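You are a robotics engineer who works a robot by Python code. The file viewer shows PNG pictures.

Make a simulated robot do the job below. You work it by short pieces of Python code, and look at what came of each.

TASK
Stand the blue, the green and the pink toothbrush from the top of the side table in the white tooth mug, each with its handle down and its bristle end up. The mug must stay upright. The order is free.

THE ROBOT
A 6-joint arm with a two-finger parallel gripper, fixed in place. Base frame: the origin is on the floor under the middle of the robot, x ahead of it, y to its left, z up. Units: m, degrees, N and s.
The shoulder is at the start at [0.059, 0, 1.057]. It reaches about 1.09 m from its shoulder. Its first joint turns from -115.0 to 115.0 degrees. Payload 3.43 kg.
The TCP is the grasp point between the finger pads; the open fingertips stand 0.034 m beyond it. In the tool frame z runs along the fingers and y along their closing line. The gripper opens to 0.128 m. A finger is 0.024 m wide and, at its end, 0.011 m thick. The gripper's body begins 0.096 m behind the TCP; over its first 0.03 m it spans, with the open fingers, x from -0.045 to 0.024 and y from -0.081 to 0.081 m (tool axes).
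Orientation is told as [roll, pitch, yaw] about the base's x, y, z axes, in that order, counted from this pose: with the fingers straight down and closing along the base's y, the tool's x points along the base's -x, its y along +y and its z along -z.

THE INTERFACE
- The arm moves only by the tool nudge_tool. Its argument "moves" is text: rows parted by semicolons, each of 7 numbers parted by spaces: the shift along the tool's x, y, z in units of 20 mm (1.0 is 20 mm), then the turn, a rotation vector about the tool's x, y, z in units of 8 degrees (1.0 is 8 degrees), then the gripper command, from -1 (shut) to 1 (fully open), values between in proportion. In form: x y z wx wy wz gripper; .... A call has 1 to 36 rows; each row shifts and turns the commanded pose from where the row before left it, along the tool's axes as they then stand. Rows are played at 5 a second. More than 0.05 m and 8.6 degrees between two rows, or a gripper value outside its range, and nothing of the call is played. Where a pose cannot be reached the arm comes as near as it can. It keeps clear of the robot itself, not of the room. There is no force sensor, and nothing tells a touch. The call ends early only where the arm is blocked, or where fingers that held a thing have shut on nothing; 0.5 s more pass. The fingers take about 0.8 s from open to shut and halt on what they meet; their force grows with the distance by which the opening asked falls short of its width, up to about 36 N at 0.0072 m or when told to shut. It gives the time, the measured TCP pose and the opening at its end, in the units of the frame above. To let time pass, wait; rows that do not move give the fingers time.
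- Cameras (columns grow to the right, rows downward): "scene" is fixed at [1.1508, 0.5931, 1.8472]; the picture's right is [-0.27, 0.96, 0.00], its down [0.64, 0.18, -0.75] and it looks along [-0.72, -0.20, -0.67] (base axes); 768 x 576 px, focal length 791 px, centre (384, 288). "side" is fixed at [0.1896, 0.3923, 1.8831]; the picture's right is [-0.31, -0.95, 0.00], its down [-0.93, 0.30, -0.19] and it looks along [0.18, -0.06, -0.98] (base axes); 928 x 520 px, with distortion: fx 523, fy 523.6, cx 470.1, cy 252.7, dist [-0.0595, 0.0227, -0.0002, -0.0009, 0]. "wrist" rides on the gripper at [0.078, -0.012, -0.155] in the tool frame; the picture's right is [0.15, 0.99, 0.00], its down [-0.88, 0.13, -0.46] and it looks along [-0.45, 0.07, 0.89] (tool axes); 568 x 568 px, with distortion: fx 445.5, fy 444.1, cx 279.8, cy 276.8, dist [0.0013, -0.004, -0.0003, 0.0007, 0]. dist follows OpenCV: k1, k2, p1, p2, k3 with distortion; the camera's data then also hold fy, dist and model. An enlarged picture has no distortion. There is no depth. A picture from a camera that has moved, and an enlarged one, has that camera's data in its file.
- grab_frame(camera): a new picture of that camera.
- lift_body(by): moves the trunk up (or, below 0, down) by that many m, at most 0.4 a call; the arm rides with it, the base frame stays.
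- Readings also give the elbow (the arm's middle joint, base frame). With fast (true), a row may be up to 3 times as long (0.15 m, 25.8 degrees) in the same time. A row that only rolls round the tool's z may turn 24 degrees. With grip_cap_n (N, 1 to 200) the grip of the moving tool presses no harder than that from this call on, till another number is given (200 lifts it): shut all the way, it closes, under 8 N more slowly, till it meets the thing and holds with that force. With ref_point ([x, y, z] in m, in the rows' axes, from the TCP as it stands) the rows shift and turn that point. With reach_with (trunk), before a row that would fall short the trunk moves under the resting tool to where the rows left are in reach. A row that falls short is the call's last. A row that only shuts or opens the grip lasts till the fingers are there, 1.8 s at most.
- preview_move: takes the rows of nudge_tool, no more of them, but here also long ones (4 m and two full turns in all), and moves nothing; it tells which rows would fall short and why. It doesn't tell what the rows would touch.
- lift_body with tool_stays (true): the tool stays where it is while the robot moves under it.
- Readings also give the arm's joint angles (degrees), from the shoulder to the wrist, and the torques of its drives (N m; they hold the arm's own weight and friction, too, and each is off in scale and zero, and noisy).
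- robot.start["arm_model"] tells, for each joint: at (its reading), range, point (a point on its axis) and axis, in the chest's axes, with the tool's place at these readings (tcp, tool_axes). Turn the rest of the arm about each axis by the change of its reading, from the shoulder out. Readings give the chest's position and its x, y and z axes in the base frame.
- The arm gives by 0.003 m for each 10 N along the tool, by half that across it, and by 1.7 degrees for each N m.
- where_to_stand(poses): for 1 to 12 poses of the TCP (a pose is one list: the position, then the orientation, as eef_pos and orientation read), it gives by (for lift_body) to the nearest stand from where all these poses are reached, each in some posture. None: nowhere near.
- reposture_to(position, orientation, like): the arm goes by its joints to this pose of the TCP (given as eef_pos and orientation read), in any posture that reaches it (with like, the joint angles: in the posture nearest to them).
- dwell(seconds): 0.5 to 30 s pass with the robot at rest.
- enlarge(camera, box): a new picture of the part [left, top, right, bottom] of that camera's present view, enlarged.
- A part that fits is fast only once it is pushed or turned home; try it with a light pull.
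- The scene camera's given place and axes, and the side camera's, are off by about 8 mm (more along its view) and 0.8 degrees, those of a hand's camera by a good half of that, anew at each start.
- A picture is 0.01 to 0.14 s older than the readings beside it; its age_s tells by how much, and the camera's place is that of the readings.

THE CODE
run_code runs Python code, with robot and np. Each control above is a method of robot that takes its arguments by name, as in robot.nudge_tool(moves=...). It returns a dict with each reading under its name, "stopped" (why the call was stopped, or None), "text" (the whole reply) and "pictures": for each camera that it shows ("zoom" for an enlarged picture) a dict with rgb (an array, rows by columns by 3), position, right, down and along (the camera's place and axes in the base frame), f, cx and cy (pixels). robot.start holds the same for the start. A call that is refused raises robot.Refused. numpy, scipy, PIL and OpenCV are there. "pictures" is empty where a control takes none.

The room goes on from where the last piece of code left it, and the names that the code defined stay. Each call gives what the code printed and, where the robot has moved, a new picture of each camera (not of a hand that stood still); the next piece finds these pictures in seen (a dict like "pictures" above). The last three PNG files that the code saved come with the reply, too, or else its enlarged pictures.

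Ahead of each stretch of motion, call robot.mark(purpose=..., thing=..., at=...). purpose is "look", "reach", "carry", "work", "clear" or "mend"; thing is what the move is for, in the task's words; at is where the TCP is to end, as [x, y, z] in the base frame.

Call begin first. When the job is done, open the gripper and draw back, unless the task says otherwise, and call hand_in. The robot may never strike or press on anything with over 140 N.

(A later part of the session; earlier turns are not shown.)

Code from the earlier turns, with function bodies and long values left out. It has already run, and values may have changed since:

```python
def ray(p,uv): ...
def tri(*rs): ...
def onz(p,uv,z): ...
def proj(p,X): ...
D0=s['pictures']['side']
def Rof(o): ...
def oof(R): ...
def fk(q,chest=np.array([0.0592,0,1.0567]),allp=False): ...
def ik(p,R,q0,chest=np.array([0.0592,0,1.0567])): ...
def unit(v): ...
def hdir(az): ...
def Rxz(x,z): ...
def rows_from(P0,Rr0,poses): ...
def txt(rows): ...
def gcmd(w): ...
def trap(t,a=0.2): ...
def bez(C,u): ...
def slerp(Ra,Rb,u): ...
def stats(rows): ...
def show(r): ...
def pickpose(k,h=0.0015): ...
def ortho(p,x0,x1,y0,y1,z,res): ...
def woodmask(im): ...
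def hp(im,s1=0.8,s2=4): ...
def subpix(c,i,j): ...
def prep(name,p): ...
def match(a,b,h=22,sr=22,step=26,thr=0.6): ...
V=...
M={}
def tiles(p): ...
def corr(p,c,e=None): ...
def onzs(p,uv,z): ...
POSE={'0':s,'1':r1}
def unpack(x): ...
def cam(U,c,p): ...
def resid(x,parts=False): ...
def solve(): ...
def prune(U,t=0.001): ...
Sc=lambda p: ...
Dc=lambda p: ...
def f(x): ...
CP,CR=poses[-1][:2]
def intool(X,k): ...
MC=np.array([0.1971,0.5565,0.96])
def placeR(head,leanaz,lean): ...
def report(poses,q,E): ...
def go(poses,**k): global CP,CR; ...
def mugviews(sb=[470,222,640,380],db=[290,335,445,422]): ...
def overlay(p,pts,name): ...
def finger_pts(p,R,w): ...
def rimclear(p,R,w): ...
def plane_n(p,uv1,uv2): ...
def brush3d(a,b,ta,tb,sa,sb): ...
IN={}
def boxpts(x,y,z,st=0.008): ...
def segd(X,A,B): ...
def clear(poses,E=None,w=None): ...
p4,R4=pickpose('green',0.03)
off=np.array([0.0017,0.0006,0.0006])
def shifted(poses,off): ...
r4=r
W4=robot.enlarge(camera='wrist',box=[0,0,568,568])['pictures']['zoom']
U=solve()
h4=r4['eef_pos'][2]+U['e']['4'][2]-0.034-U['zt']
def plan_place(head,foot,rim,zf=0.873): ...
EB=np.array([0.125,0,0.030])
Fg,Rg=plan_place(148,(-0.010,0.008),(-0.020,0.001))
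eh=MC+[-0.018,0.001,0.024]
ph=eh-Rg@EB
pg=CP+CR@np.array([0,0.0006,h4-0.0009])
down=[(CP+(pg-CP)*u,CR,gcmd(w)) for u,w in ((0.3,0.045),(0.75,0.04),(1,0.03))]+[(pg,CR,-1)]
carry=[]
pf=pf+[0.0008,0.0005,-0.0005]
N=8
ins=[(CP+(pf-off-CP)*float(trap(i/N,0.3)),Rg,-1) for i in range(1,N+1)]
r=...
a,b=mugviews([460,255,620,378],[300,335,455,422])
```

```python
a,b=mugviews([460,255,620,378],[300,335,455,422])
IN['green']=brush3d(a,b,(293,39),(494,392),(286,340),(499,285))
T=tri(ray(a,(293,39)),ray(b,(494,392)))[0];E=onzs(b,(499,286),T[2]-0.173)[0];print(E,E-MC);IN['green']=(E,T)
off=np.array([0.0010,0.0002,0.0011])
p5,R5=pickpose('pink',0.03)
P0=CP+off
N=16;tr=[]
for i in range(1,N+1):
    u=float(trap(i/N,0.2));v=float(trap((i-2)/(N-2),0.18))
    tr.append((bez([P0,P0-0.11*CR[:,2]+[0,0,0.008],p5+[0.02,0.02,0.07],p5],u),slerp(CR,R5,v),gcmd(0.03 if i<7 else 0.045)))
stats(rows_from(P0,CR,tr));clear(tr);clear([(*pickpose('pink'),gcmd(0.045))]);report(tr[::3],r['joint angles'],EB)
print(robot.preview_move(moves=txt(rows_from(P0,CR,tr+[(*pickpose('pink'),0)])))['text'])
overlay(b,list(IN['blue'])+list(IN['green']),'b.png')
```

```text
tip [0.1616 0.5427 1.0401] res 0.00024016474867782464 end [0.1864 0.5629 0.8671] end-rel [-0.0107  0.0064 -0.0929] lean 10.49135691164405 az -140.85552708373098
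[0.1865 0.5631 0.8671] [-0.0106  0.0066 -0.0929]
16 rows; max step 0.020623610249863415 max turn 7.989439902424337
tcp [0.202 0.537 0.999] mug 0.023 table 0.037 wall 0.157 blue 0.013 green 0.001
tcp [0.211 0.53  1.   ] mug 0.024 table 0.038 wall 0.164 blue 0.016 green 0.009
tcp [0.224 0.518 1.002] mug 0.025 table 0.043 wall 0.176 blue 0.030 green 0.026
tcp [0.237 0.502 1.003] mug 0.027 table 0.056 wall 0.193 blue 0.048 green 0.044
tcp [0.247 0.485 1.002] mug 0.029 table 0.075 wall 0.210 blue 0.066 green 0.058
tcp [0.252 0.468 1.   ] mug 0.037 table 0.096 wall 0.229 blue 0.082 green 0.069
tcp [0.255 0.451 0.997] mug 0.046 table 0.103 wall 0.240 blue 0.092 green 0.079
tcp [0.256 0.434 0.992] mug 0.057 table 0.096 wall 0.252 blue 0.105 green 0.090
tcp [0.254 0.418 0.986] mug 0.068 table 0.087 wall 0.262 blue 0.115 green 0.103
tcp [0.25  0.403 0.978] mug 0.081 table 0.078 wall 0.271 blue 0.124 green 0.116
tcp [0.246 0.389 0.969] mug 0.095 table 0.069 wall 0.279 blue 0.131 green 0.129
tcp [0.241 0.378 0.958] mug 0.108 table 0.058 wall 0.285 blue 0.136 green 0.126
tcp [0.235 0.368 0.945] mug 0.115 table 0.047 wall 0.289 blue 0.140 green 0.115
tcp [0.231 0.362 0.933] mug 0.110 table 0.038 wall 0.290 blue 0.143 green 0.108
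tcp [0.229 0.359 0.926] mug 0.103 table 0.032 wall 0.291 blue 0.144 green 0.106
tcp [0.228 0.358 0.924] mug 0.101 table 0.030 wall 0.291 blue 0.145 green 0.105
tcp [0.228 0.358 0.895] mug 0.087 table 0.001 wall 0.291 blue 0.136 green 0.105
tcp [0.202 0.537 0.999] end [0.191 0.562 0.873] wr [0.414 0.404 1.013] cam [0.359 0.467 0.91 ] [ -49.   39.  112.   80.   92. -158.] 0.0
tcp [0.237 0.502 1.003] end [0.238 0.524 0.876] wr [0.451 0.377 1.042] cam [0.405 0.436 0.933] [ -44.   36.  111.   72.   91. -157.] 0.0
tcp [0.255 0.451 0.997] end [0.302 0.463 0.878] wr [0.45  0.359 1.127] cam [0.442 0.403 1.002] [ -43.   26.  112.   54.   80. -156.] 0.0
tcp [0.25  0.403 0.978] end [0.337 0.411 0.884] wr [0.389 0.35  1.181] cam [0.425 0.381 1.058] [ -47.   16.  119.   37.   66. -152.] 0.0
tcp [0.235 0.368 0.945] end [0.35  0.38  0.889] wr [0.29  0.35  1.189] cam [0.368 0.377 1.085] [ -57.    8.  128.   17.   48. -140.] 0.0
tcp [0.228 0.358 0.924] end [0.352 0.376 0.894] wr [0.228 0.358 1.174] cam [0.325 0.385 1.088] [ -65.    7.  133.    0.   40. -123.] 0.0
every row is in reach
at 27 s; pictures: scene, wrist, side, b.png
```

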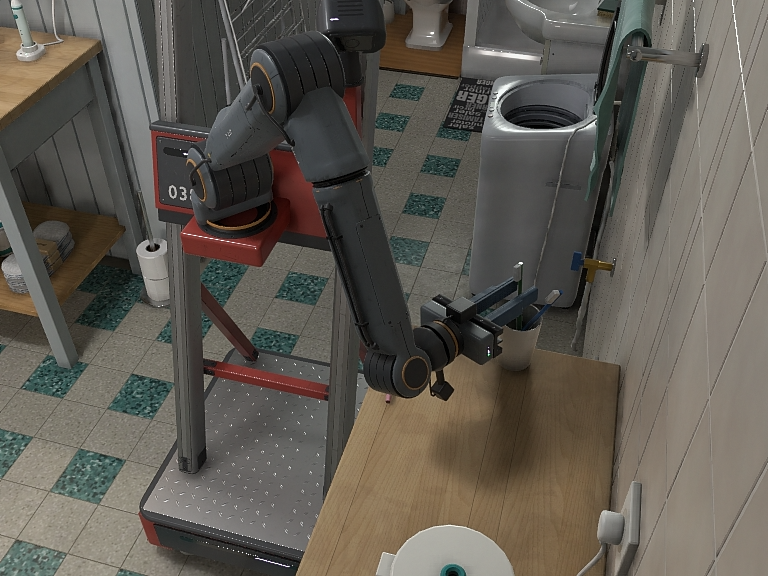

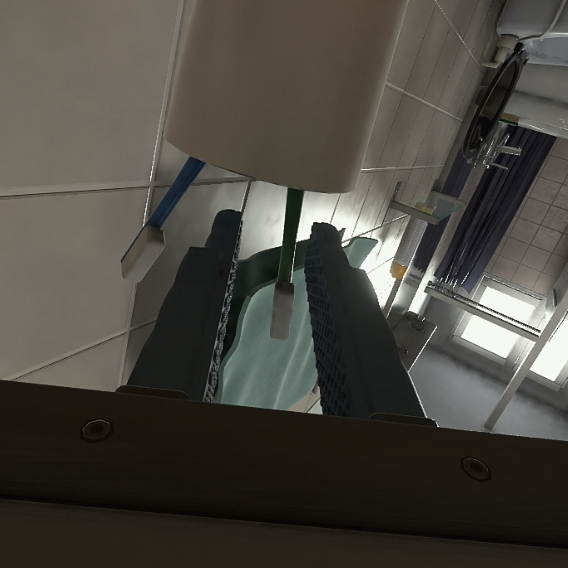

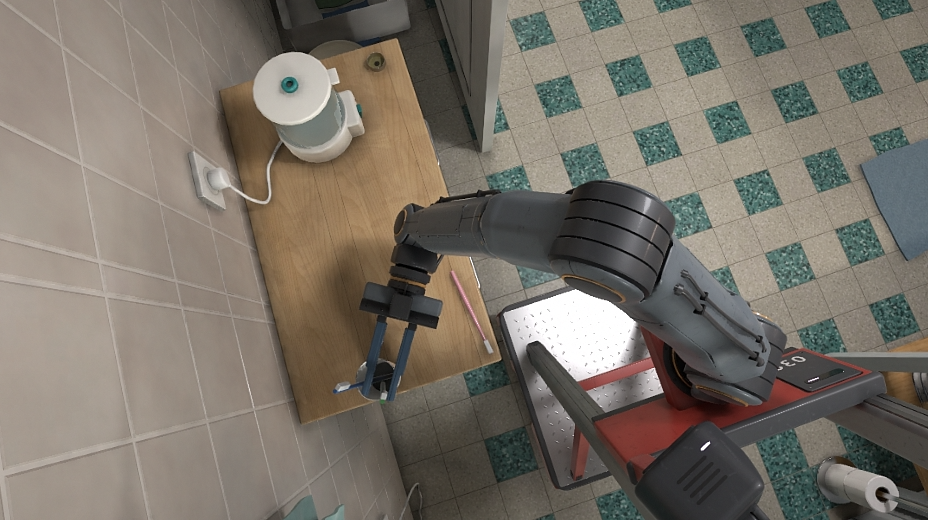

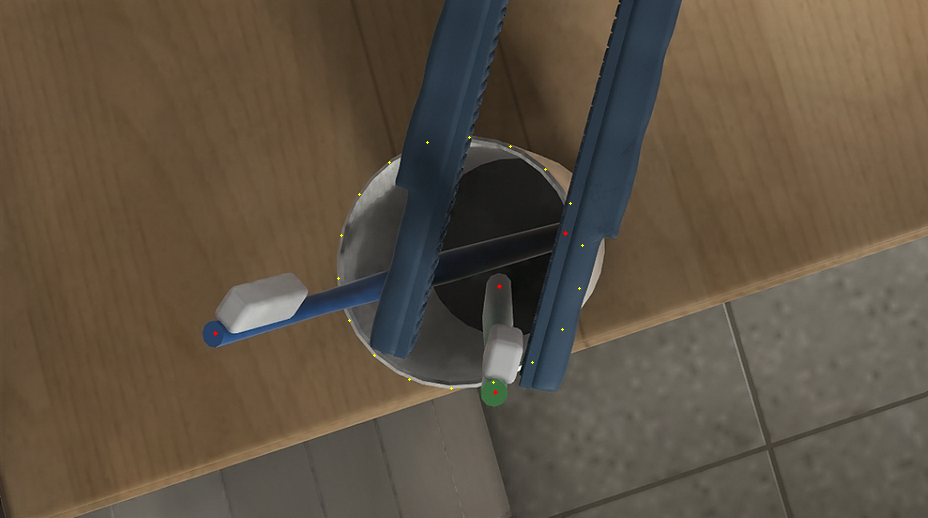

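```python
robot.mark(purpose='reach',thing='pink toothbrush',at=[float(v) for v in pickpose('pink')[0]])
r=go([(p-off,R,g) for p,R,g in tr]);r5=r
W5=robot.enlarge(camera='wrist',box=[0,0,568,568])['pictures']['zoom']
a,b=mugviews([460,255,620,378],[300,335,455,422]);allp=list(IN['blue'])+list(IN['green']);overlay(a,allp,'a.png');overlay(b,allp,'b.png')
```

```text
{'stopped': None, 'time': 30.6, 'eef_pos': [0.2285, 0.3574, 0.9226], 'orientation': [0.1, -0.2, -171.6], 'gripper_width': 0.0451, 'joint angles': [-64.6, 7.4, 0.0, 132.6, 0.2, 40.2, -124.0], 'joint torques': [0.97, -16.21, -0.99, -8.35, -0.01, -0.16, 0.09], 'chest position': [0.0592, -0.0002, 1.0567]}
cmd [0.2269 0.3583 0.9224] err mm [ 1.5965 -0.8949  0.2   ] fk err [ 1.3662 -1.1667 -0.7255] deg [-0.128   0.1834  0.1184]
at 31 s; pictures: scene, wrist, side, a.png, b.png
```

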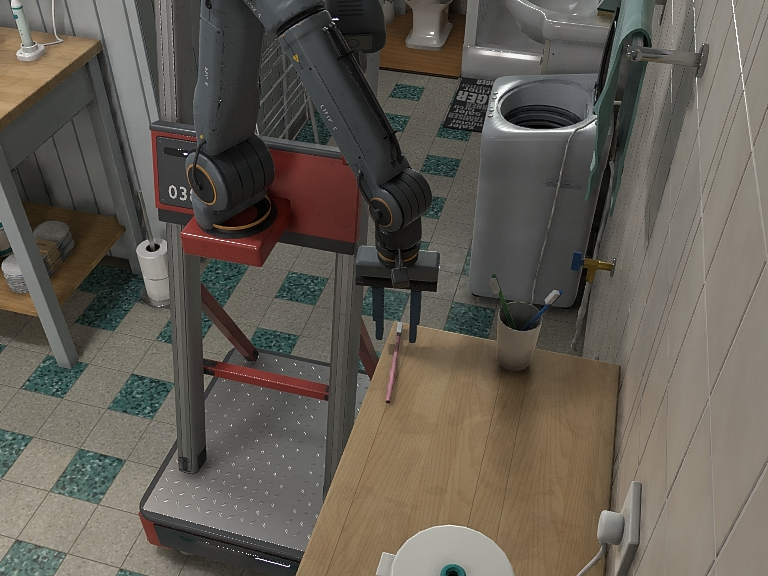

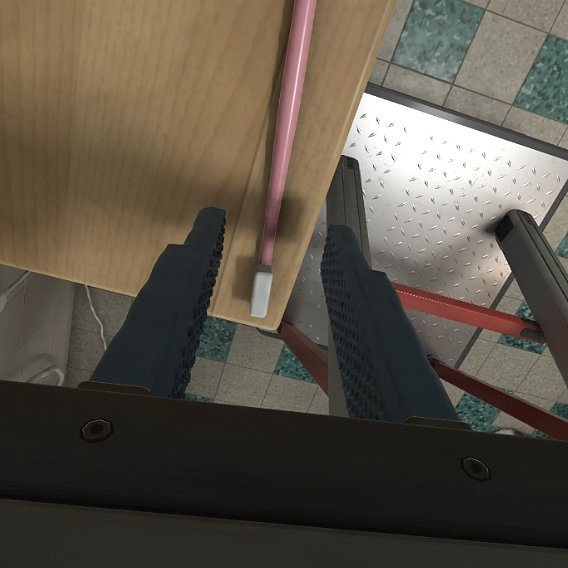

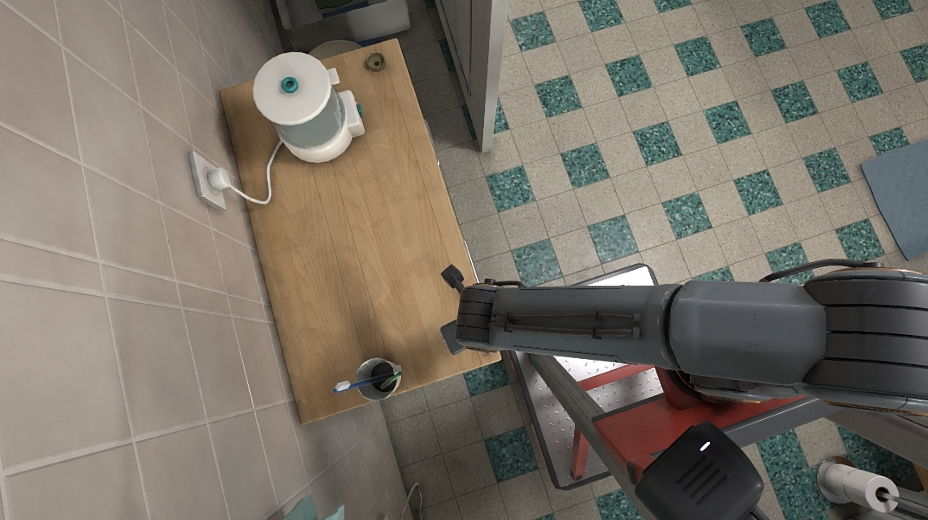

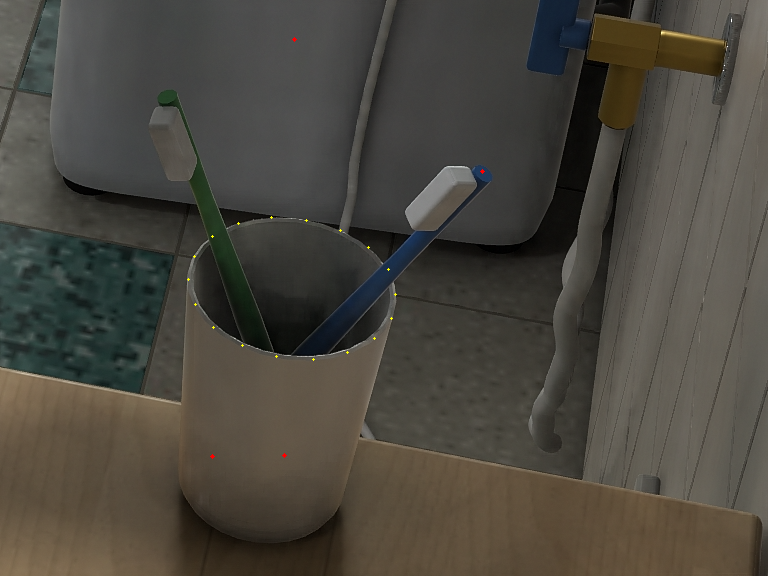

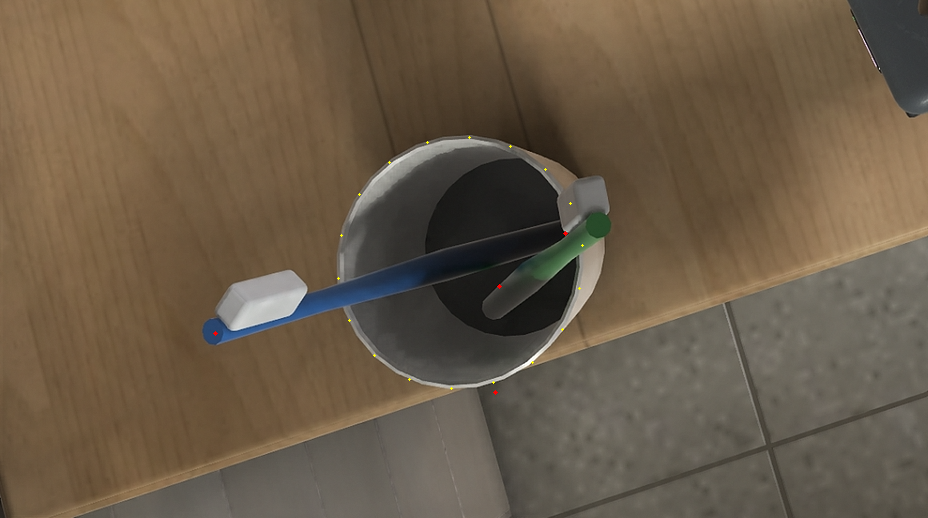

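```python
IN['green']=brush3d(a,b,(167,98),(598,225),(258,345),(494,307))
IN['blue']=brush3d(a,b,(482,172),(213,331),(325,338),(555,235))
gh=tri(ray(a,(164,114)),ray(b,(590,186)))[0];print('green bristle top',gh-MC)
bh=tri(ray(a,(450,172)),ray(b,(232,294)))[0];print('blue bristle top',bh-MC)
IN['gh']=(gh-0.026*unit(IN['green'][1]-IN['green'][0]),gh);IN['bh']=(bh-0.026*unit(IN['blue'][1]-IN['blue'][0]),bh)
POSE['5']=r5;V['W5']=('w5',W5);prep('W5',W5)
for bb in ('Dp','Sp','Dg'):
    m=match('W5',bb)
    if len(m)>3: M['W5',bb]=m
prune(U,0.003);U=solve()
h5=r5['eef_pos'][2]+U['e']['5'][2]-0.034-U['zt'];print('tip height',h5,[(k,len(v)) for k,v in M.items() if k[0]=='W5'])
print(intool(onzs(cam(U,'w5',seen['wrist']),[(305,2),(284,140),(265,264)],U['zt']+0.005),'5'))
EB=np.array([0.125,0,0.0305])
Fp,Rk=plan_place(186,(0.017,0.001),(0.0115,0.001),0.872)
pg,_=pickpose('pink',0.001)
eh=MC+[0.016,0.001,0.024];ph=eh-Rk@EB;pf=Fp-Rk@EB
N=16;carry=[]
for i in range(1,N+1):
    u=float(trap(i/N,0.22));v=float(trap((i-1.5)/(N-2),0.17))
    carry.append((bez([pg,pg+[0,0,0.15],ph+[0.065,-0.07,0.012],ph],u),slerp(R5,Rk,v),-1))
stats(rows_from(pg,R5,carry));clear(carry,EB);report(carry[::3],r['joint angles'],EB)
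ins=[(ph+(pf-ph)*float(trap(i/8,0.3)),Rk,-1) for i in range(1,9)]
clear(ins,EB);clear([(pf,Rk,gcmd(0.026))],EB);report(ins[-1:],[-50,30,0,110,80,90,-140],EB)
print(robot.preview_move(moves=txt(rows_from(CP,CR,[(pg,R5,0)]+carry+ins)))['text'])
print('cord',onzs(Dc(D0),[(262,203),(268,195)],0.865),onzs(Dc(D0),[(262,203),(240,192)],0.98))
```

```text
tip [0.1945 0.5057 1.0322] res 0.00011594260023758114 end [0.1808 0.5661 0.8675] end-rel [-0.0163  0.0096 -0.0925] lean 20.627556893898397 az -77.20780730062489
tip [0.1993 0.6122 1.0288] res 0.0001605438835305296 end [0.1963 0.5383 0.8691] end-rel [-0.0008 -0.0182 -0.0909] lean 24.86280367393576 az 87.661970254468
green bristle top [ 0.0078 -0.051   0.0736]
blue bristle top [0.0101 0.0464 0.0734]
{'s': array([ 0.0004,  0.0041, -0.0034,  0.0053,  0.0031,  0.0005]), 'd': array([-0.0024,  0.0008,  0.0064, -0.0021,  0.0036, -0.0066]), 'w': array([ 0.0013,  0.0005,  0.0011,  0.0013,  0.0073, -0.0003]), 'zt': np.float64(0.8596345381128282), 'grid': array([0.4236, 0.0568, 0.3004, 0.0039]), 'dl': np.float64(0.0009687552604038692), 'e': {'0': array([-0.0007, -0.0003, -0.    , -0.0003,  0.0003,  0.0007]), '1': array([ 0.0003, -0.0004,  0.001 ,  0.0008,  0.    , -0.0002]), '2': array([ 0.0004,  0.001 , -0.0009,  0.0003,  0.0006, -0.0004]), '4': array([-0.0002, -0.0004, -0.0005, -0.0005, -0.0002,  0.0007]), '5': array([ 0.    ,  0.0003,  0.0005,  0.0003, -0.0007,  0.0001])}}
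sd zt 0.00043337056025964795
{'prior': 0.72, 'W1zw': 0.19, 'W1fz1': 0.53, 'W1Sb': 0.28, 'W1Sg': 0.29, 'W1Db': 0.26, 'W1Dg': 0.25, 'W1Dp': 0.37, 'zwSb': 0.32, 'zwDb': 0.14, 'SbDb': 0.16, 'SgDg': 0.44, 'SpDg': 0.25, 'SpDp': 0.17, 'W2W1': 0.21, 'W2zw': 0.18, 'W2fz1': 0.14, 'W2Sb': 0.19, 'W2Db': 0.21, 'W2Dg': 0.1, 'W2Sg': 0.69, 'W4W1': 0.33, 'W4W2': 0.2, 'W4Dg': 0.26, 'W4Sg': 0.67, 'W5Dp': 0.19, 'W5Sp': 0.34, 'W5Dg': 0.55, 'floorS0': 0.41, 'floorD0': 0.31, 'floorD1': 0.26, 'floorW0': 0.79, 'fing': 0.78}
[ 0.1 -0.5 -0.1  0.2  0.6  0.6 -0.2  1.1 -1.1 -0.3 -0.5  0.4  1.  -0.4
 -0.8 -0.3  0.2  1.5 -1.9  1.5 -1.  -0.5 -0.2 -0.2 -0.6 -0.5]
tip height 0.029422147698098255 [(('W5', 'Dp'), 46), (('W5', 'Sp'), 38), (('W5', 'Dg'), 6)]
[[ 0.095  -0.0004  0.0582]
 [ 0.0401 -0.0003  0.0583]
 [-0.0241 -0.0003  0.0585]]
lean 3.5763343749973706
16 rows; max step 0.031105863257788344 max turn 7.441991109445572
tcp [0.228 0.359 0.9  ] mug 0.089 table 0.006 wall 0.291 blue 0.138 green 0.063 gh 0.061 bh 0.146 | end [0.352 0.377 0.869] mugwall 0.167 blue 0.172 green 0.188 gh 0.201 bh 0.263
tcp [0.228 0.359 0.915] mug 0.095 table 0.021 wall 0.290 blue 0.143 green 0.062 gh 0.060 bh 0.145 | end [0.352 0.377 0.883] mugwall 0.165 blue 0.172 green 0.182 gh 0.190 bh 0.255
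tcp [0.23  0.362 0.938] mug 0.108 table 0.044 wall 0.285 blue 0.151 green 0.059 gh 0.057 bh 0.145 | end [0.352 0.38  0.9  ] mugwall 0.161 blue 0.173 green 0.170 gh 0.174 bh 0.242
tcp [0.234 0.37  0.968] mug 0.127 table 0.073 wall 0.276 blue 0.157 green 0.063 gh 0.060 bh 0.146 | end [0.351 0.387 0.917] mugwall 0.152 blue 0.175 green 0.152 gh 0.152 bh 0.224
tcp [0.239 0.382 0.996] mug 0.127 table 0.101 wall 0.262 blue 0.161 green 0.080 gh 0.075 bh 0.148 | end [0.348 0.397 0.93 ] mugwall 0.140 blue 0.176 green 0.130 gh 0.130 bh 0.206
tcp [0.245 0.397 1.022] mug 0.117 table 0.126 wall 0.245 blue 0.163 green 0.090 gh 0.087 bh 0.151 | end [0.345 0.41  0.942] mugwall 0.130 blue 0.174 green 0.107 gh 0.107 bh 0.189
tcp [0.251 0.414 1.044] mug 0.110 table 0.149 wall 0.225 blue 0.159 green 0.079 gh 0.075 bh 0.155 | end [0.34  0.426 0.952] mugwall 0.122 blue 0.168 green 0.088 gh 0.086 bh 0.172
tcp [0.256 0.433 1.063] mug 0.107 table 0.170 wall 0.204 blue 0.151 green 0.063 gh 0.059 bh 0.145 | end [0.332 0.443 0.96 ] mugwall 0.114 blue 0.159 green 0.073 gh 0.070 bh 0.155
tcp [0.26  0.454 1.079] mug 0.108 table 0.188 wall 0.182 blue 0.140 green 0.055 gh 0.048 bh 0.129 | end [0.323 0.462 0.967] mugwall 0.105 blue 0.147 green 0.064 gh 0.058 bh 0.139
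tcp [0.262 0.475 1.092] mug 0.112 table 0.203 wall 0.160 blue 0.128 green 0.052 gh 0.044 bh 0.115 | end [0.31  0.481 0.973] mugwall 0.091 blue 0.132 green 0.058 gh 0.049 bh 0.122
tcp [0.262 0.497 1.102] mug 0.118 table 0.212 wall 0.138 blue 0.113 green 0.055 gh 0.047 bh 0.101 | end [0.294 0.501 0.977] mugwall 0.073 blue 0.113 green 0.052 gh 0.043 bh 0.103
tcp [0.258 0.518 1.109] mug 0.125 table 0.196 wall 0.116 blue 0.098 green 0.060 gh 0.053 bh 0.086 | end [0.274 0.52  0.981] mugwall 0.050 blue 0.089 green 0.047 gh 0.037 bh 0.080
tcp [0.251 0.537 1.112] mug 0.132 table 0.177 wall 0.097 blue 0.086 green 0.062 gh 0.058 bh 0.075 | end [0.251 0.537 0.983] mugwall 0.027 blue 0.061 green 0.042 gh 0.034 bh 0.056
tcp [0.244 0.551 1.112] mug 0.136 table 0.160 wall 0.084 blue 0.078 green 0.066 gh 0.063 bh 0.069 | end [0.229 0.549 0.984] mugwall 0.019 blue 0.039 green 0.035 gh 0.030 bh 0.037
tcp [0.238 0.558 1.111] mug 0.137 table 0.151 wall 0.077 blue 0.075 green 0.069 gh 0.067 bh 0.066 | end [0.216 0.555 0.984] mugwall 0.023 blue 0.027 green 0.029 gh 0.032 bh 0.027
tcp [0.236 0.561 1.111] mug 0.136 table 0.150 wall 0.075 blue 0.073 green 0.069 gh 0.068 bh 0.065 | end [0.213 0.558 0.984] mugwall 0.025 blue 0.024 green 0.029 gh 0.033 bh 0.024
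tcp [0.228 0.359 0.9  ] end [0.352 0.377 0.869] wr [0.228 0.359 1.151] cam [0.325 0.385 1.065] [ -65.   10.  133.    0.   37. -123.] 0.0
tcp [0.234 0.37  0.968] end [0.351 0.387 0.917] wr [0.276 0.375 1.216] cam [0.357 0.399 1.114] [ -60.    7.  125.   10.   54. -134.] 0.0
tcp [0.251 0.414 1.044] end [0.34  0.426 0.952] wr [0.383 0.43  1.257] cam [0.42  0.448 1.131] [ -53.   17.  105.   23.   82. -143.] 0.0
tcp [0.262 0.475 1.092] end [0.31  0.481 0.973] wr [0.465 0.499 1.239] cam [0.452 0.51  1.107] [ -51.   31.   86.   36.  104. -140.] 0.0
tcp [0.251 0.537 1.112] end [0.251 0.537 0.983] wr [0.494 0.564 1.169] cam [0.433 0.569 1.052] [ -52.   42.   78.   53.  115. -134.] 0.0202
tcp [0.236 0.561 1.111] end [0.213 0.558 0.984] wr [0.485 0.587 1.126] cam [0.404 0.59  1.021] [ -54.   44.   79.   62.  115. -132.] 0.0397
tcp [0.236 0.561 1.106] mug 0.132 table 0.146 wall 0.075 blue 0.070 green 0.066 gh 0.064 bh 0.061 | end [0.213 0.558 0.98 ] mugwall 0.022 blue 0.022 green 0.028 gh 0.033 bh 0.024
tcp [0.236 0.561 1.094] mug 0.120 table 0.133 wall 0.075 blue 0.059 green 0.055 gh 0.054 bh 0.050 | end [0.213 0.558 0.967] mugwall 0.014 blue 0.018 green 0.026 gh 0.033 bh 0.024
tcp [0.236 0.561 1.075] mug 0.100 table 0.114 wall 0.075 blue 0.045 green 0.042 gh 0.040 bh 0.035 | end [0.213 0.558 0.948] mugwall 0.012 blue 0.012 green 0.022 gh 0.033 bh 0.024
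tcp [0.236 0.561 1.055] mug 0.080 table 0.094 wall 0.075 blue 0.036 green 0.033 gh 0.031 bh 0.025 | end [0.214 0.558 0.928] mugwall 0.010 blue 0.007 green 0.020 gh 0.033 bh 0.024
tcp [0.236 0.561 1.035] mug 0.060 table 0.074 wall 0.075 blue 0.027 green 0.027 gh 0.024 bh 0.016 | end [0.214 0.558 0.908] mugwall 0.009 blue 0.006 green 0.019 gh 0.033 bh 0.024
tcp [0.236 0.561 1.015] mug 0.041 table 0.054 wall 0.075 blue 0.019 green 0.022 gh 0.022 bh 0.013 | end [0.214 0.558 0.889] mugwall 0.008 blue 0.005 green 0.018 gh 0.033 bh 0.024
tcp [0.237 0.561 1.003] mug 0.029 table 0.042 wall 0.075 blue 0.014 green 0.019 gh 0.022 bh 0.013 | end [0.214 0.558 0.876] mugwall 0.007 blue 0.004 green 0.018 gh 0.033 bh 0.024
tcp [0.237 0.561 0.999] mug 0.024 table 0.038 wall 0.075 blue 0.012 green 0.018 gh 0.022 bh 0.013 | end [0.214 0.558 0.872] mugwall 0.006 blue 0.004 green 0.017 gh 0.033 bh 0.024
tcp [0.237 0.561 0.999] mug 0.024 table 0.038 wall 0.075 blue 0.005 green 0.013 gh 0.014 bh 0.005 | end [0.214 0.558 0.872] mugwall 0.006 blue 0.004 green 0.017 gh 0.033 bh 0.024
tcp [0.237 0.561 0.999] end [0.214 0.558 0.872] wr [0.486 0.587 1.014] cam [0.405 0.59  0.909] [ -54.   55.   76.   57.  115. -140.] 0.0164
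would fall short: row 14, 15, 16 (row 14: joint 5 at its end (1 is at the shoulder); short by 0.021 m and 8.0 degrees; no clear posture reaches the last pose from here; it does with the tool turned by [1.0, 0.0, -15.0] degrees about the base axes; with reach_with the robot looks for a place from which the rows are in reach)
cord [[0.6006 0.7    0.865 ]
 [0.6132 0.6845 0.865 ]] [[0.554  0.6653 0.98  ]
 [0.5864 0.6989 0.98  ]]
at 31 s; pictures: scene, wrist, side
```

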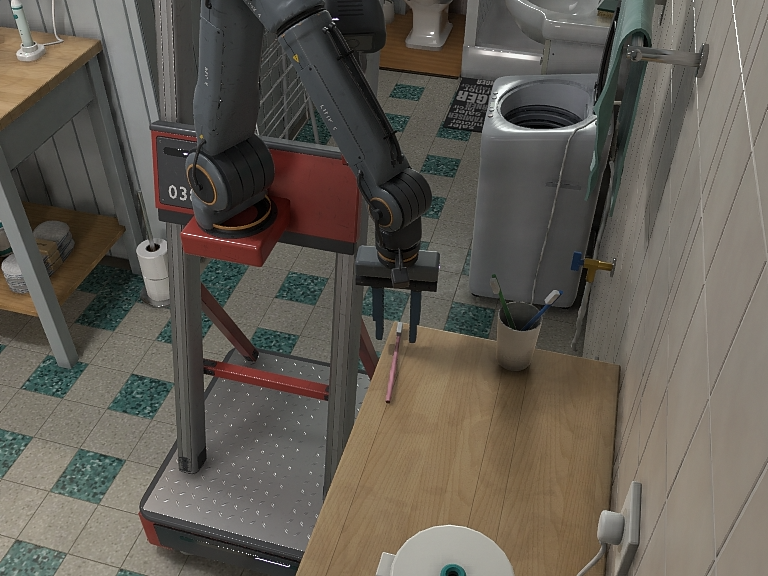

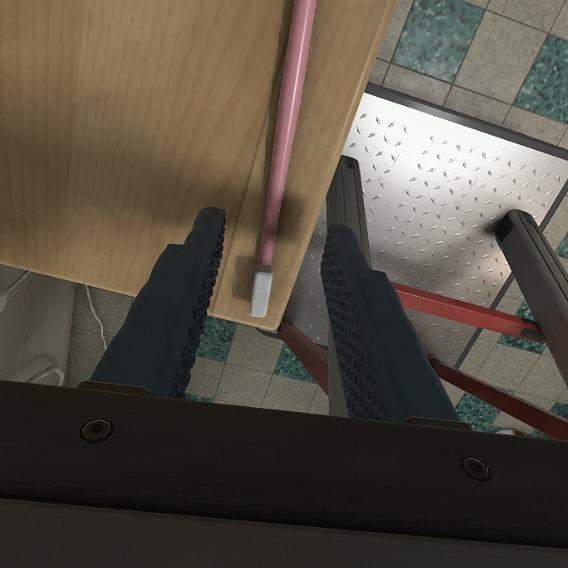

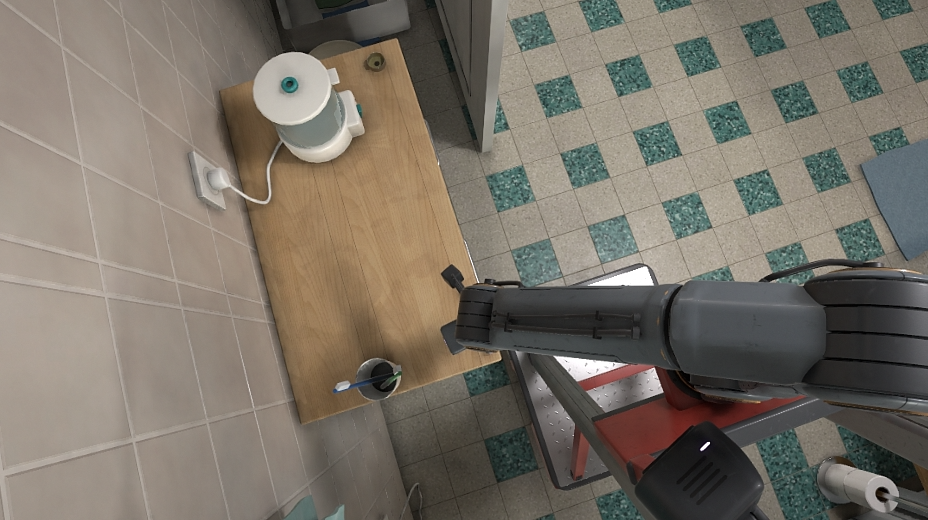

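```python
Fp,Rk=plan_place(162,(0.017,-0.001),(0.0115,0.001),0.872)
eh=MC+[0.016,0.0,0.024];ph=eh-Rk@EB;pf=Fp-Rk@EB
pgc=CP+CR@np.array([0,-0.0003,h5-0.0009])
N=16;carry=[]
for i in range(1,N+1):
    u=float(trap(i/N,0.22));v=float(trap((i-1.5)/(N-2),0.17))
    carry.append((bez([pgc,pgc+[0,0,0.15],ph-off+[0.07,-0.065,0.012],ph-off],u),slerp(R5,Rk,v),-1))
stats(rows_from(pgc,R5,carry));clear(carry[4:],EB);report(carry[::3],r['joint angles'],EB)
ins=[(ph+(pf-ph)*float(trap(i/8,0.3)),Rk,-1) for i in range(1,9)]
clear(ins,EB);clear([(pf,Rk,gcmd(0.026))],EB);report(ins[-1:],[-50,30,0,110,80,90,-140],EB)
print(robot.preview_move(moves=txt(rows_from(CP,CR,[(pgc,R5,0)]+carry+ins)))['text'])
```

```text
lean 3.804794534784472
16 rows; max step 0.03102086041884805 max turn 7.692700828505508
tcp [0.238 0.381 0.996] mug 0.125 table 0.099 wall 0.273 blue 0.165 green 0.088 gh 0.082 bh 0.157 | end [0.349 0.391 0.93 ] mugwall 0.138 blue 0.175 green 0.127 gh 0.128 bh 0.204
tcp [0.245 0.395 1.021] mug 0.116 table 0.125 wall 0.262 blue 0.163 green 0.092 gh 0.088 bh 0.164 | end [0.346 0.403 0.942] mugwall 0.129 blue 0.173 green 0.103 gh 0.103 bh 0.186
tcp [0.251 0.411 1.043] mug 0.110 table 0.147 wall 0.248 blue 0.158 green 0.077 gh 0.074 bh 0.158 | end [0.341 0.417 0.952] mugwall 0.122 blue 0.168 green 0.083 gh 0.082 bh 0.169
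tcp [0.256 0.43  1.063] mug 0.107 table 0.168 wall 0.233 blue 0.151 green 0.061 gh 0.056 bh 0.143 | end [0.334 0.434 0.96 ] mugwall 0.116 blue 0.160 green 0.069 gh 0.066 bh 0.154
tcp [0.26  0.449 1.079] mug 0.109 table 0.186 wall 0.216 blue 0.140 green 0.055 gh 0.048 bh 0.129 | end [0.324 0.453 0.967] mugwall 0.107 blue 0.149 green 0.061 gh 0.056 bh 0.139
tcp [0.263 0.47  1.091] mug 0.113 table 0.201 wall 0.199 blue 0.128 green 0.056 gh 0.047 bh 0.115 | end [0.312 0.472 0.973] mugwall 0.095 blue 0.135 green 0.057 gh 0.049 bh 0.123
tcp [0.262 0.49  1.101] mug 0.119 table 0.210 wall 0.182 blue 0.113 green 0.057 gh 0.049 bh 0.101 | end [0.295 0.493 0.977] mugwall 0.078 blue 0.117 green 0.053 gh 0.043 bh 0.105
tcp [0.258 0.51  1.108] mug 0.125 table 0.194 wall 0.166 blue 0.099 green 0.056 gh 0.050 bh 0.086 | end [0.275 0.513 0.98 ] mugwall 0.054 blue 0.093 green 0.047 gh 0.037 bh 0.083
tcp [0.25  0.528 1.111] mug 0.131 table 0.176 wall 0.152 blue 0.086 green 0.059 gh 0.055 bh 0.074 | end [0.251 0.532 0.982] mugwall 0.028 blue 0.064 green 0.041 gh 0.033 bh 0.058
tcp [0.242 0.54  1.111] mug 0.134 table 0.160 wall 0.143 blue 0.078 green 0.065 gh 0.063 bh 0.067 | end [0.229 0.546 0.983] mugwall 0.018 blue 0.040 green 0.033 gh 0.029 bh 0.038
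tcp [0.236 0.547 1.11 ] mug 0.136 table 0.151 wall 0.137 blue 0.073 green 0.068 gh 0.066 bh 0.064 | end [0.215 0.554 0.983] mugwall 0.023 blue 0.027 green 0.028 gh 0.031 bh 0.027
tcp [0.233 0.55  1.11 ] mug 0.135 table 0.150 wall 0.135 blue 0.072 green 0.069 gh 0.067 bh 0.063 | end [0.212 0.556 0.983] mugwall 0.025 blue 0.024 green 0.027 gh 0.033 bh 0.025
tcp [0.227 0.359 0.899] end [0.351 0.377 0.868] wr [0.227 0.359 1.15 ] cam [0.324 0.385 1.064] [ -65.   10.  134.    0.   36. -123.] 0.0
tcp [0.233 0.37  0.968] end [0.35  0.383 0.917] wr [0.275 0.365 1.215] cam [0.358 0.389 1.114] [ -59.    6.  126.   11.   52. -134.] 0.0
tcp [0.251 0.411 1.043] end [0.341 0.417 0.952] wr [0.383 0.391 1.256] cam [0.423 0.413 1.131] [ -50.   13.  111.   28.   76. -142.] 0.0
tcp [0.263 0.47  1.091] end [0.312 0.472 0.973] wr [0.462 0.427 1.237] cam [0.454 0.451 1.107] [ -47.   24.   98.   44.   93. -139.] 0.0
tcp [0.25  0.528 1.111] end [0.251 0.532 0.982] wr [0.485 0.461 1.169] cam [0.431 0.493 1.052] [ -47.   33.   93.   63.  102. -135.] 0.0
tcp [0.233 0.55  1.11 ] end [0.212 0.556 0.983] wr [0.471 0.472 1.126] cam [0.4   0.508 1.021] [ -49.   36.   94.   72.  105. -134.] 0.0
tcp [0.234 0.55  1.107] mug 0.132 table 0.147 wall 0.135 blue 0.069 green 0.067 gh 0.065 bh 0.060 | end [0.213 0.556 0.98 ] mugwall 0.022 blue 0.023 green 0.027 gh 0.033 bh 0.025
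tcp [0.234 0.55  1.094] mug 0.120 table 0.134 wall 0.135 blue 0.059 green 0.057 gh 0.054 bh 0.049 | end [0.213 0.556 0.967] mugwall 0.014 blue 0.019 green 0.025 gh 0.033 bh 0.024
tcp [0.235 0.55  1.075] mug 0.100 table 0.115 wall 0.135 blue 0.045 green 0.043 gh 0.039 bh 0.034 | end [0.213 0.556 0.948] mugwall 0.012 blue 0.013 green 0.022 gh 0.033 bh 0.024
tcp [0.235 0.549 1.055] mug 0.080 table 0.095 wall 0.136 blue 0.035 green 0.034 gh 0.029 bh 0.023 | end [0.214 0.556 0.928] mugwall 0.010 blue 0.008 green 0.020 gh 0.033 bh 0.024
tcp [0.235 0.549 1.035] mug 0.060 table 0.075 wall 0.136 blue 0.027 green 0.028 gh 0.025 bh 0.015 | end [0.214 0.556 0.908] mugwall 0.009 blue 0.006 green 0.019 gh 0.033 bh 0.023
tcp [0.235 0.549 1.015] mug 0.041 table 0.055 wall 0.136 blue 0.020 green 0.021 gh 0.022 bh 0.012 | end [0.214 0.556 0.889] mugwall 0.008 blue 0.005 green 0.018 gh 0.034 bh 0.023
tcp [0.235 0.549 1.003] mug 0.029 table 0.043 wall 0.136 blue 0.015 green 0.018 gh 0.022 bh 0.012 | end [0.214 0.556 0.876] mugwall 0.007 blue 0.004 green 0.017 gh 0.034 bh 0.023
tcp [0.235 0.549 0.999] mug 0.024 table 0.039 wall 0.136 blue 0.014 green 0.016 gh 0.022 bh 0.012 | end [0.214 0.556 0.872] mugwall 0.006 blue 0.004 green 0.017 gh 0.034 bh 0.023
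tcp [0.235 0.549 0.999] mug 0.024 table 0.039 wall 0.136 blue 0.011 green 0.009 gh 0.014 bh 0.005 | end [0.214 0.556 0.872] mugwall 0.006 blue 0.004 green 0.017 gh 0.034 bh 0.023
tcp [0.235 0.549 0.999] end [0.214 0.556 0.872] wr [0.473 0.472 1.015] cam [0.402 0.507 0.91 ] [ -49.   46.   95.   69.  101. -144.] 0.0
every row is in reach
at 31 s; pictures: scene, wrist, side
```

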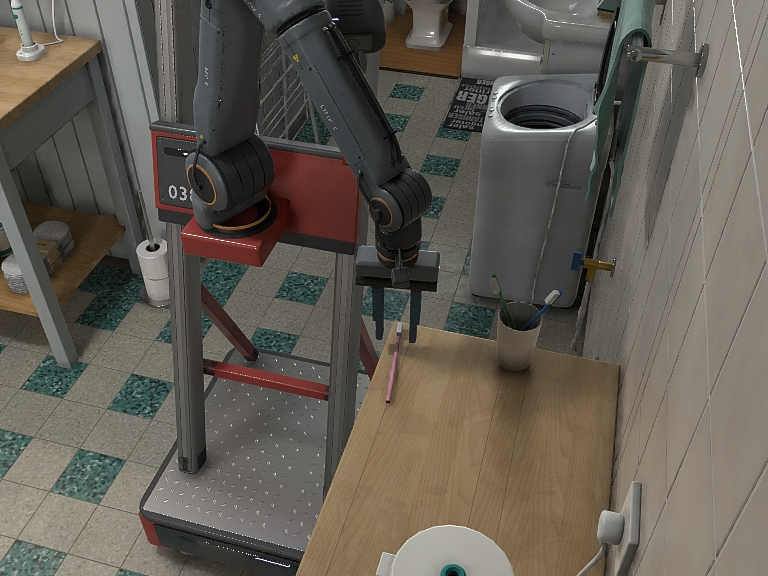

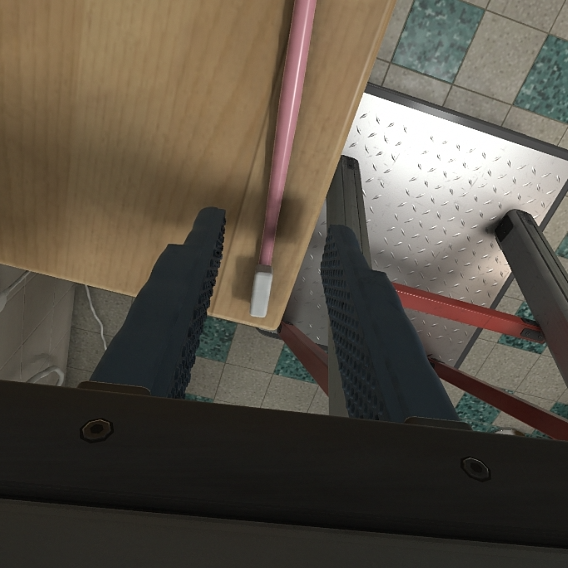

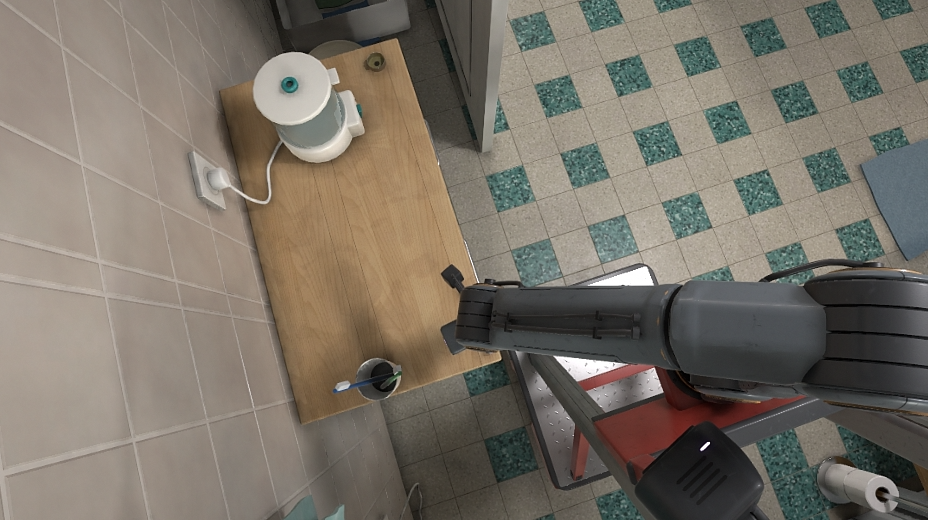

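```python
down=[(CP+(pgc-CP)*u,CR,gcmd(w)) for u,w in ((0.3,0.045),(0.75,0.038),(1,0.03))]+[(pgc,CR,-1)]
robot.mark(purpose='reach',thing='pink toothbrush',at=[float(v) for v in pg])
r=go(down,grip_cap_n=22)
if 0.005<r['gripper_width']<0.013 and not r['stopped']:
    robot.mark(purpose='carry',thing='pink toothbrush',at=[float(v) for v in pf])
    r=go(carry)
    a,b=mugviews([430,200,640,380],[300,335,455,422])
    Pm=np.array(r['eef_pos']);Rm=Rof(r['orientation'])
    pts=[Pm+Rm@EB,Pm+Rm@(EB-[0.176,0,0])];print(pts,proj(a,np.array(pts)),proj(b,np.array(pts)))
    allp=list(IN['blue'])+list(IN['green'])
    overlay(a,pts+allp,'a.png');overlay(b,pts+allp,'b.png')
```

```text
{'stopped': None, 'time': 32.8, 'eef_pos': [0.228, 0.3611, 0.8936], 'orientation': [0.2, -0.2, -171.6], 'gripper_width': 0.01, 'joint angles': [-64.9, 10.9, 0.0, 133.3, 0.2, 36.1, -123.7], 'joint torques': [0.51, -17.1, -1.05, -8.28, -0.07, -0.15, 0.1], 'chest position': [0.0591, -0.0001, 1.0567]}
cmd [0.2269 0.3586 0.8939] err mm [ 1.1397  2.5082 -0.2779] fk err [ 0.3514  1.3511 -0.0372] deg [-0.2269  0.1689  0.1186]
{'stopped': None, 'time': 36.5, 'eef_pos': [0.2346, 0.5484, 1.1088], 'orientation': [5.4, -86.4, 157.0], 'gripper_width': 0.0099, 'joint angles': [-48.8, 36.7, 0.0, 94.3, 71.4, 105.1, -133.8], 'joint torques': [0.2, -31.09, -0.91, -9.25, 0.84, 0.82, 0.1], 'chest position': [0.0592, -0.0001, 1.0567]}
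cmd [0.2332 0.5497 1.1096] err mm [ 1.3519 -1.3304 -0.8472] fk err [ 0.7519 -1.4671 -0.5469] deg [-0.1305  0.2714  0.3972]
[array([0.2128, 0.5545, 0.9821]), array([0.2026, 0.5589, 1.1578])] [[333.9874 359.7603]
 [391.2198  65.2726]] [[437.2527 209.0816]
 [293.158  282.8144]]
at 36 s; pictures: scene, wrist, side, a.png, b.png
```

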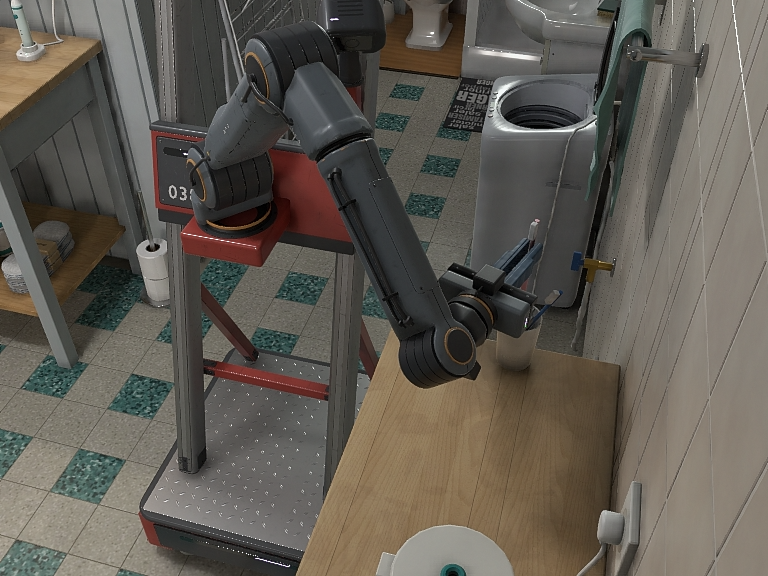

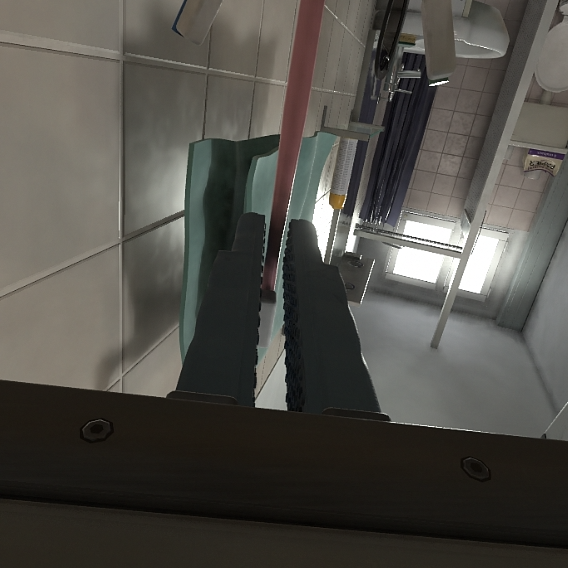

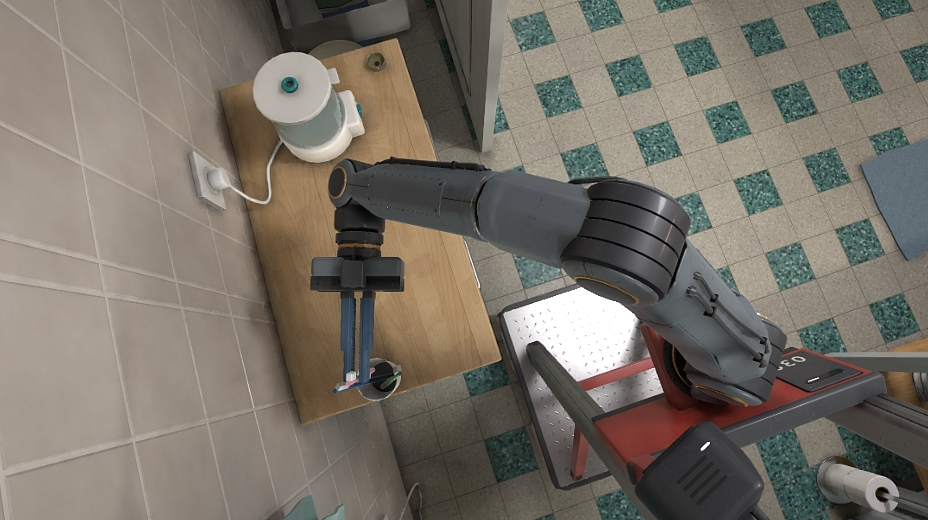

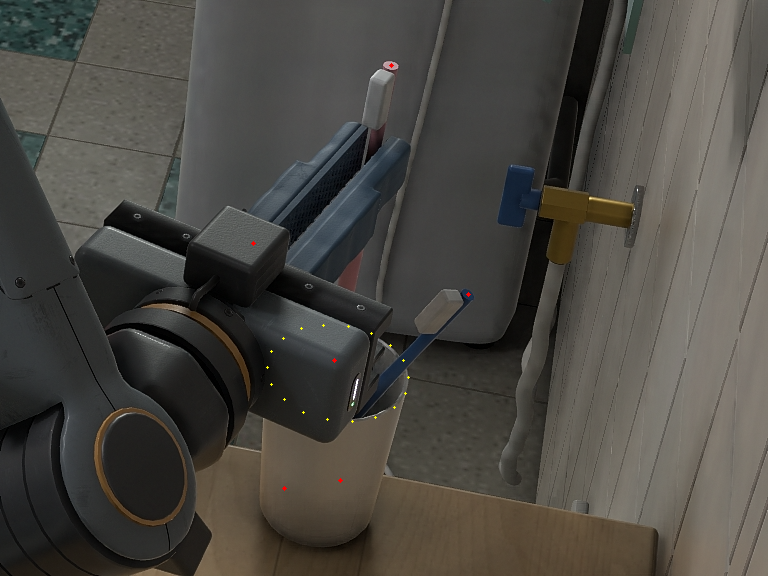

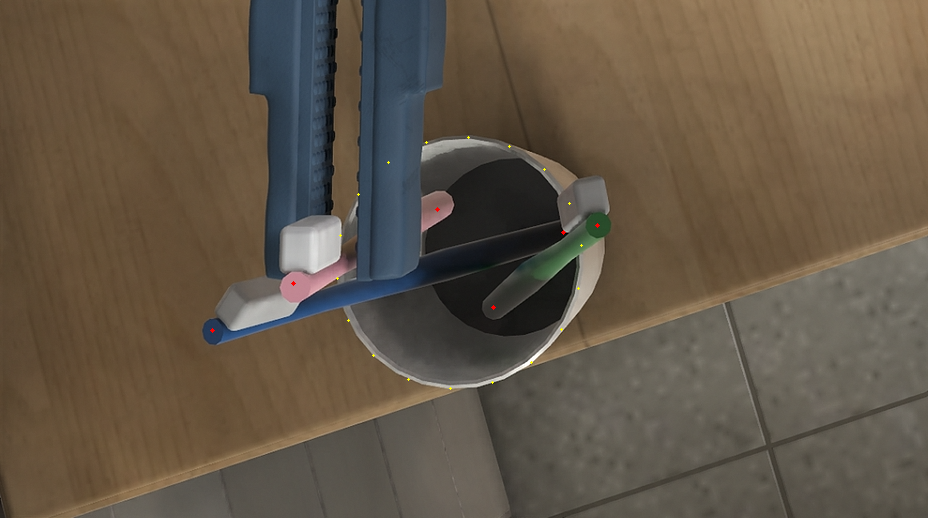

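```python
off=np.array([0.0018,-0.0002,0.0003])
N=8;ins=[(CP+(pf-off-CP)*float(trap(i/N,0.3)),Rk,-1) for i in range(1,N+1)]
robot.mark(purpose='carry',thing='pink toothbrush',at=[float(v) for v in pf])
r=go(ins)
if not r['stopped'] and np.linalg.norm(np.array(r['eef_pos'])-pf)<0.0035:
    robot.mark(purpose='clear',thing='pink toothbrush',at=[float(v) for v in pf])
    r=go([(CP,CR,gcmd(0.026))])
a,b=mugviews([460,255,620,378],[300,335,455,422]);overlay(a,allp,'a.png');overlay(b,allp,'b.png')
```

```text
{'stopped': None, 'time': 38.6, 'eef_pos': [0.2343, 0.5492, 0.9992], 'orientation': [5.4, -86.4, 156.8], 'gripper_width': 0.0099, 'joint angles': [-48.8, 46.6, 0.0, 94.5, 69.1, 101.6, -143.6], 'joint torques': [-0.6, -32.06, -1.66, -7.97, 0.67, 0.98, 0.15], 'chest position': [0.0592, -0.0001, 1.0567]}
cmd [0.2334 0.5491 0.9984] err mm [0.8519 0.0696 0.7528] fk err [1.4273 0.1592 0.3016] deg [-0.1301  0.2716  0.1972]
{'stopped': None, 'time': 39.3, 'eef_pos': [0.2344, 0.5494, 0.999], 'orientation': [5.5, -86.3, 156.6], 'gripper_width': 0.0259, 'joint angles': [-48.8, 46.6, 0.0, 94.4, 69.1, 101.6, -143.6], 'joint torques': [-0.22, -32.25, -1.55, -8.13, 0.7, 0.98, 0.08], 'chest position': [0.0592, -0.0001, 1.0567]}
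cmd [0.2334 0.5491 0.9984] err mm [0.9519 0.2696 0.5528] fk err [1.7914 0.5751 0.6439] deg [-0.1754  0.1825  0.0968]
at 39 s; pictures: scene, wrist, side, a.png, b.png
```

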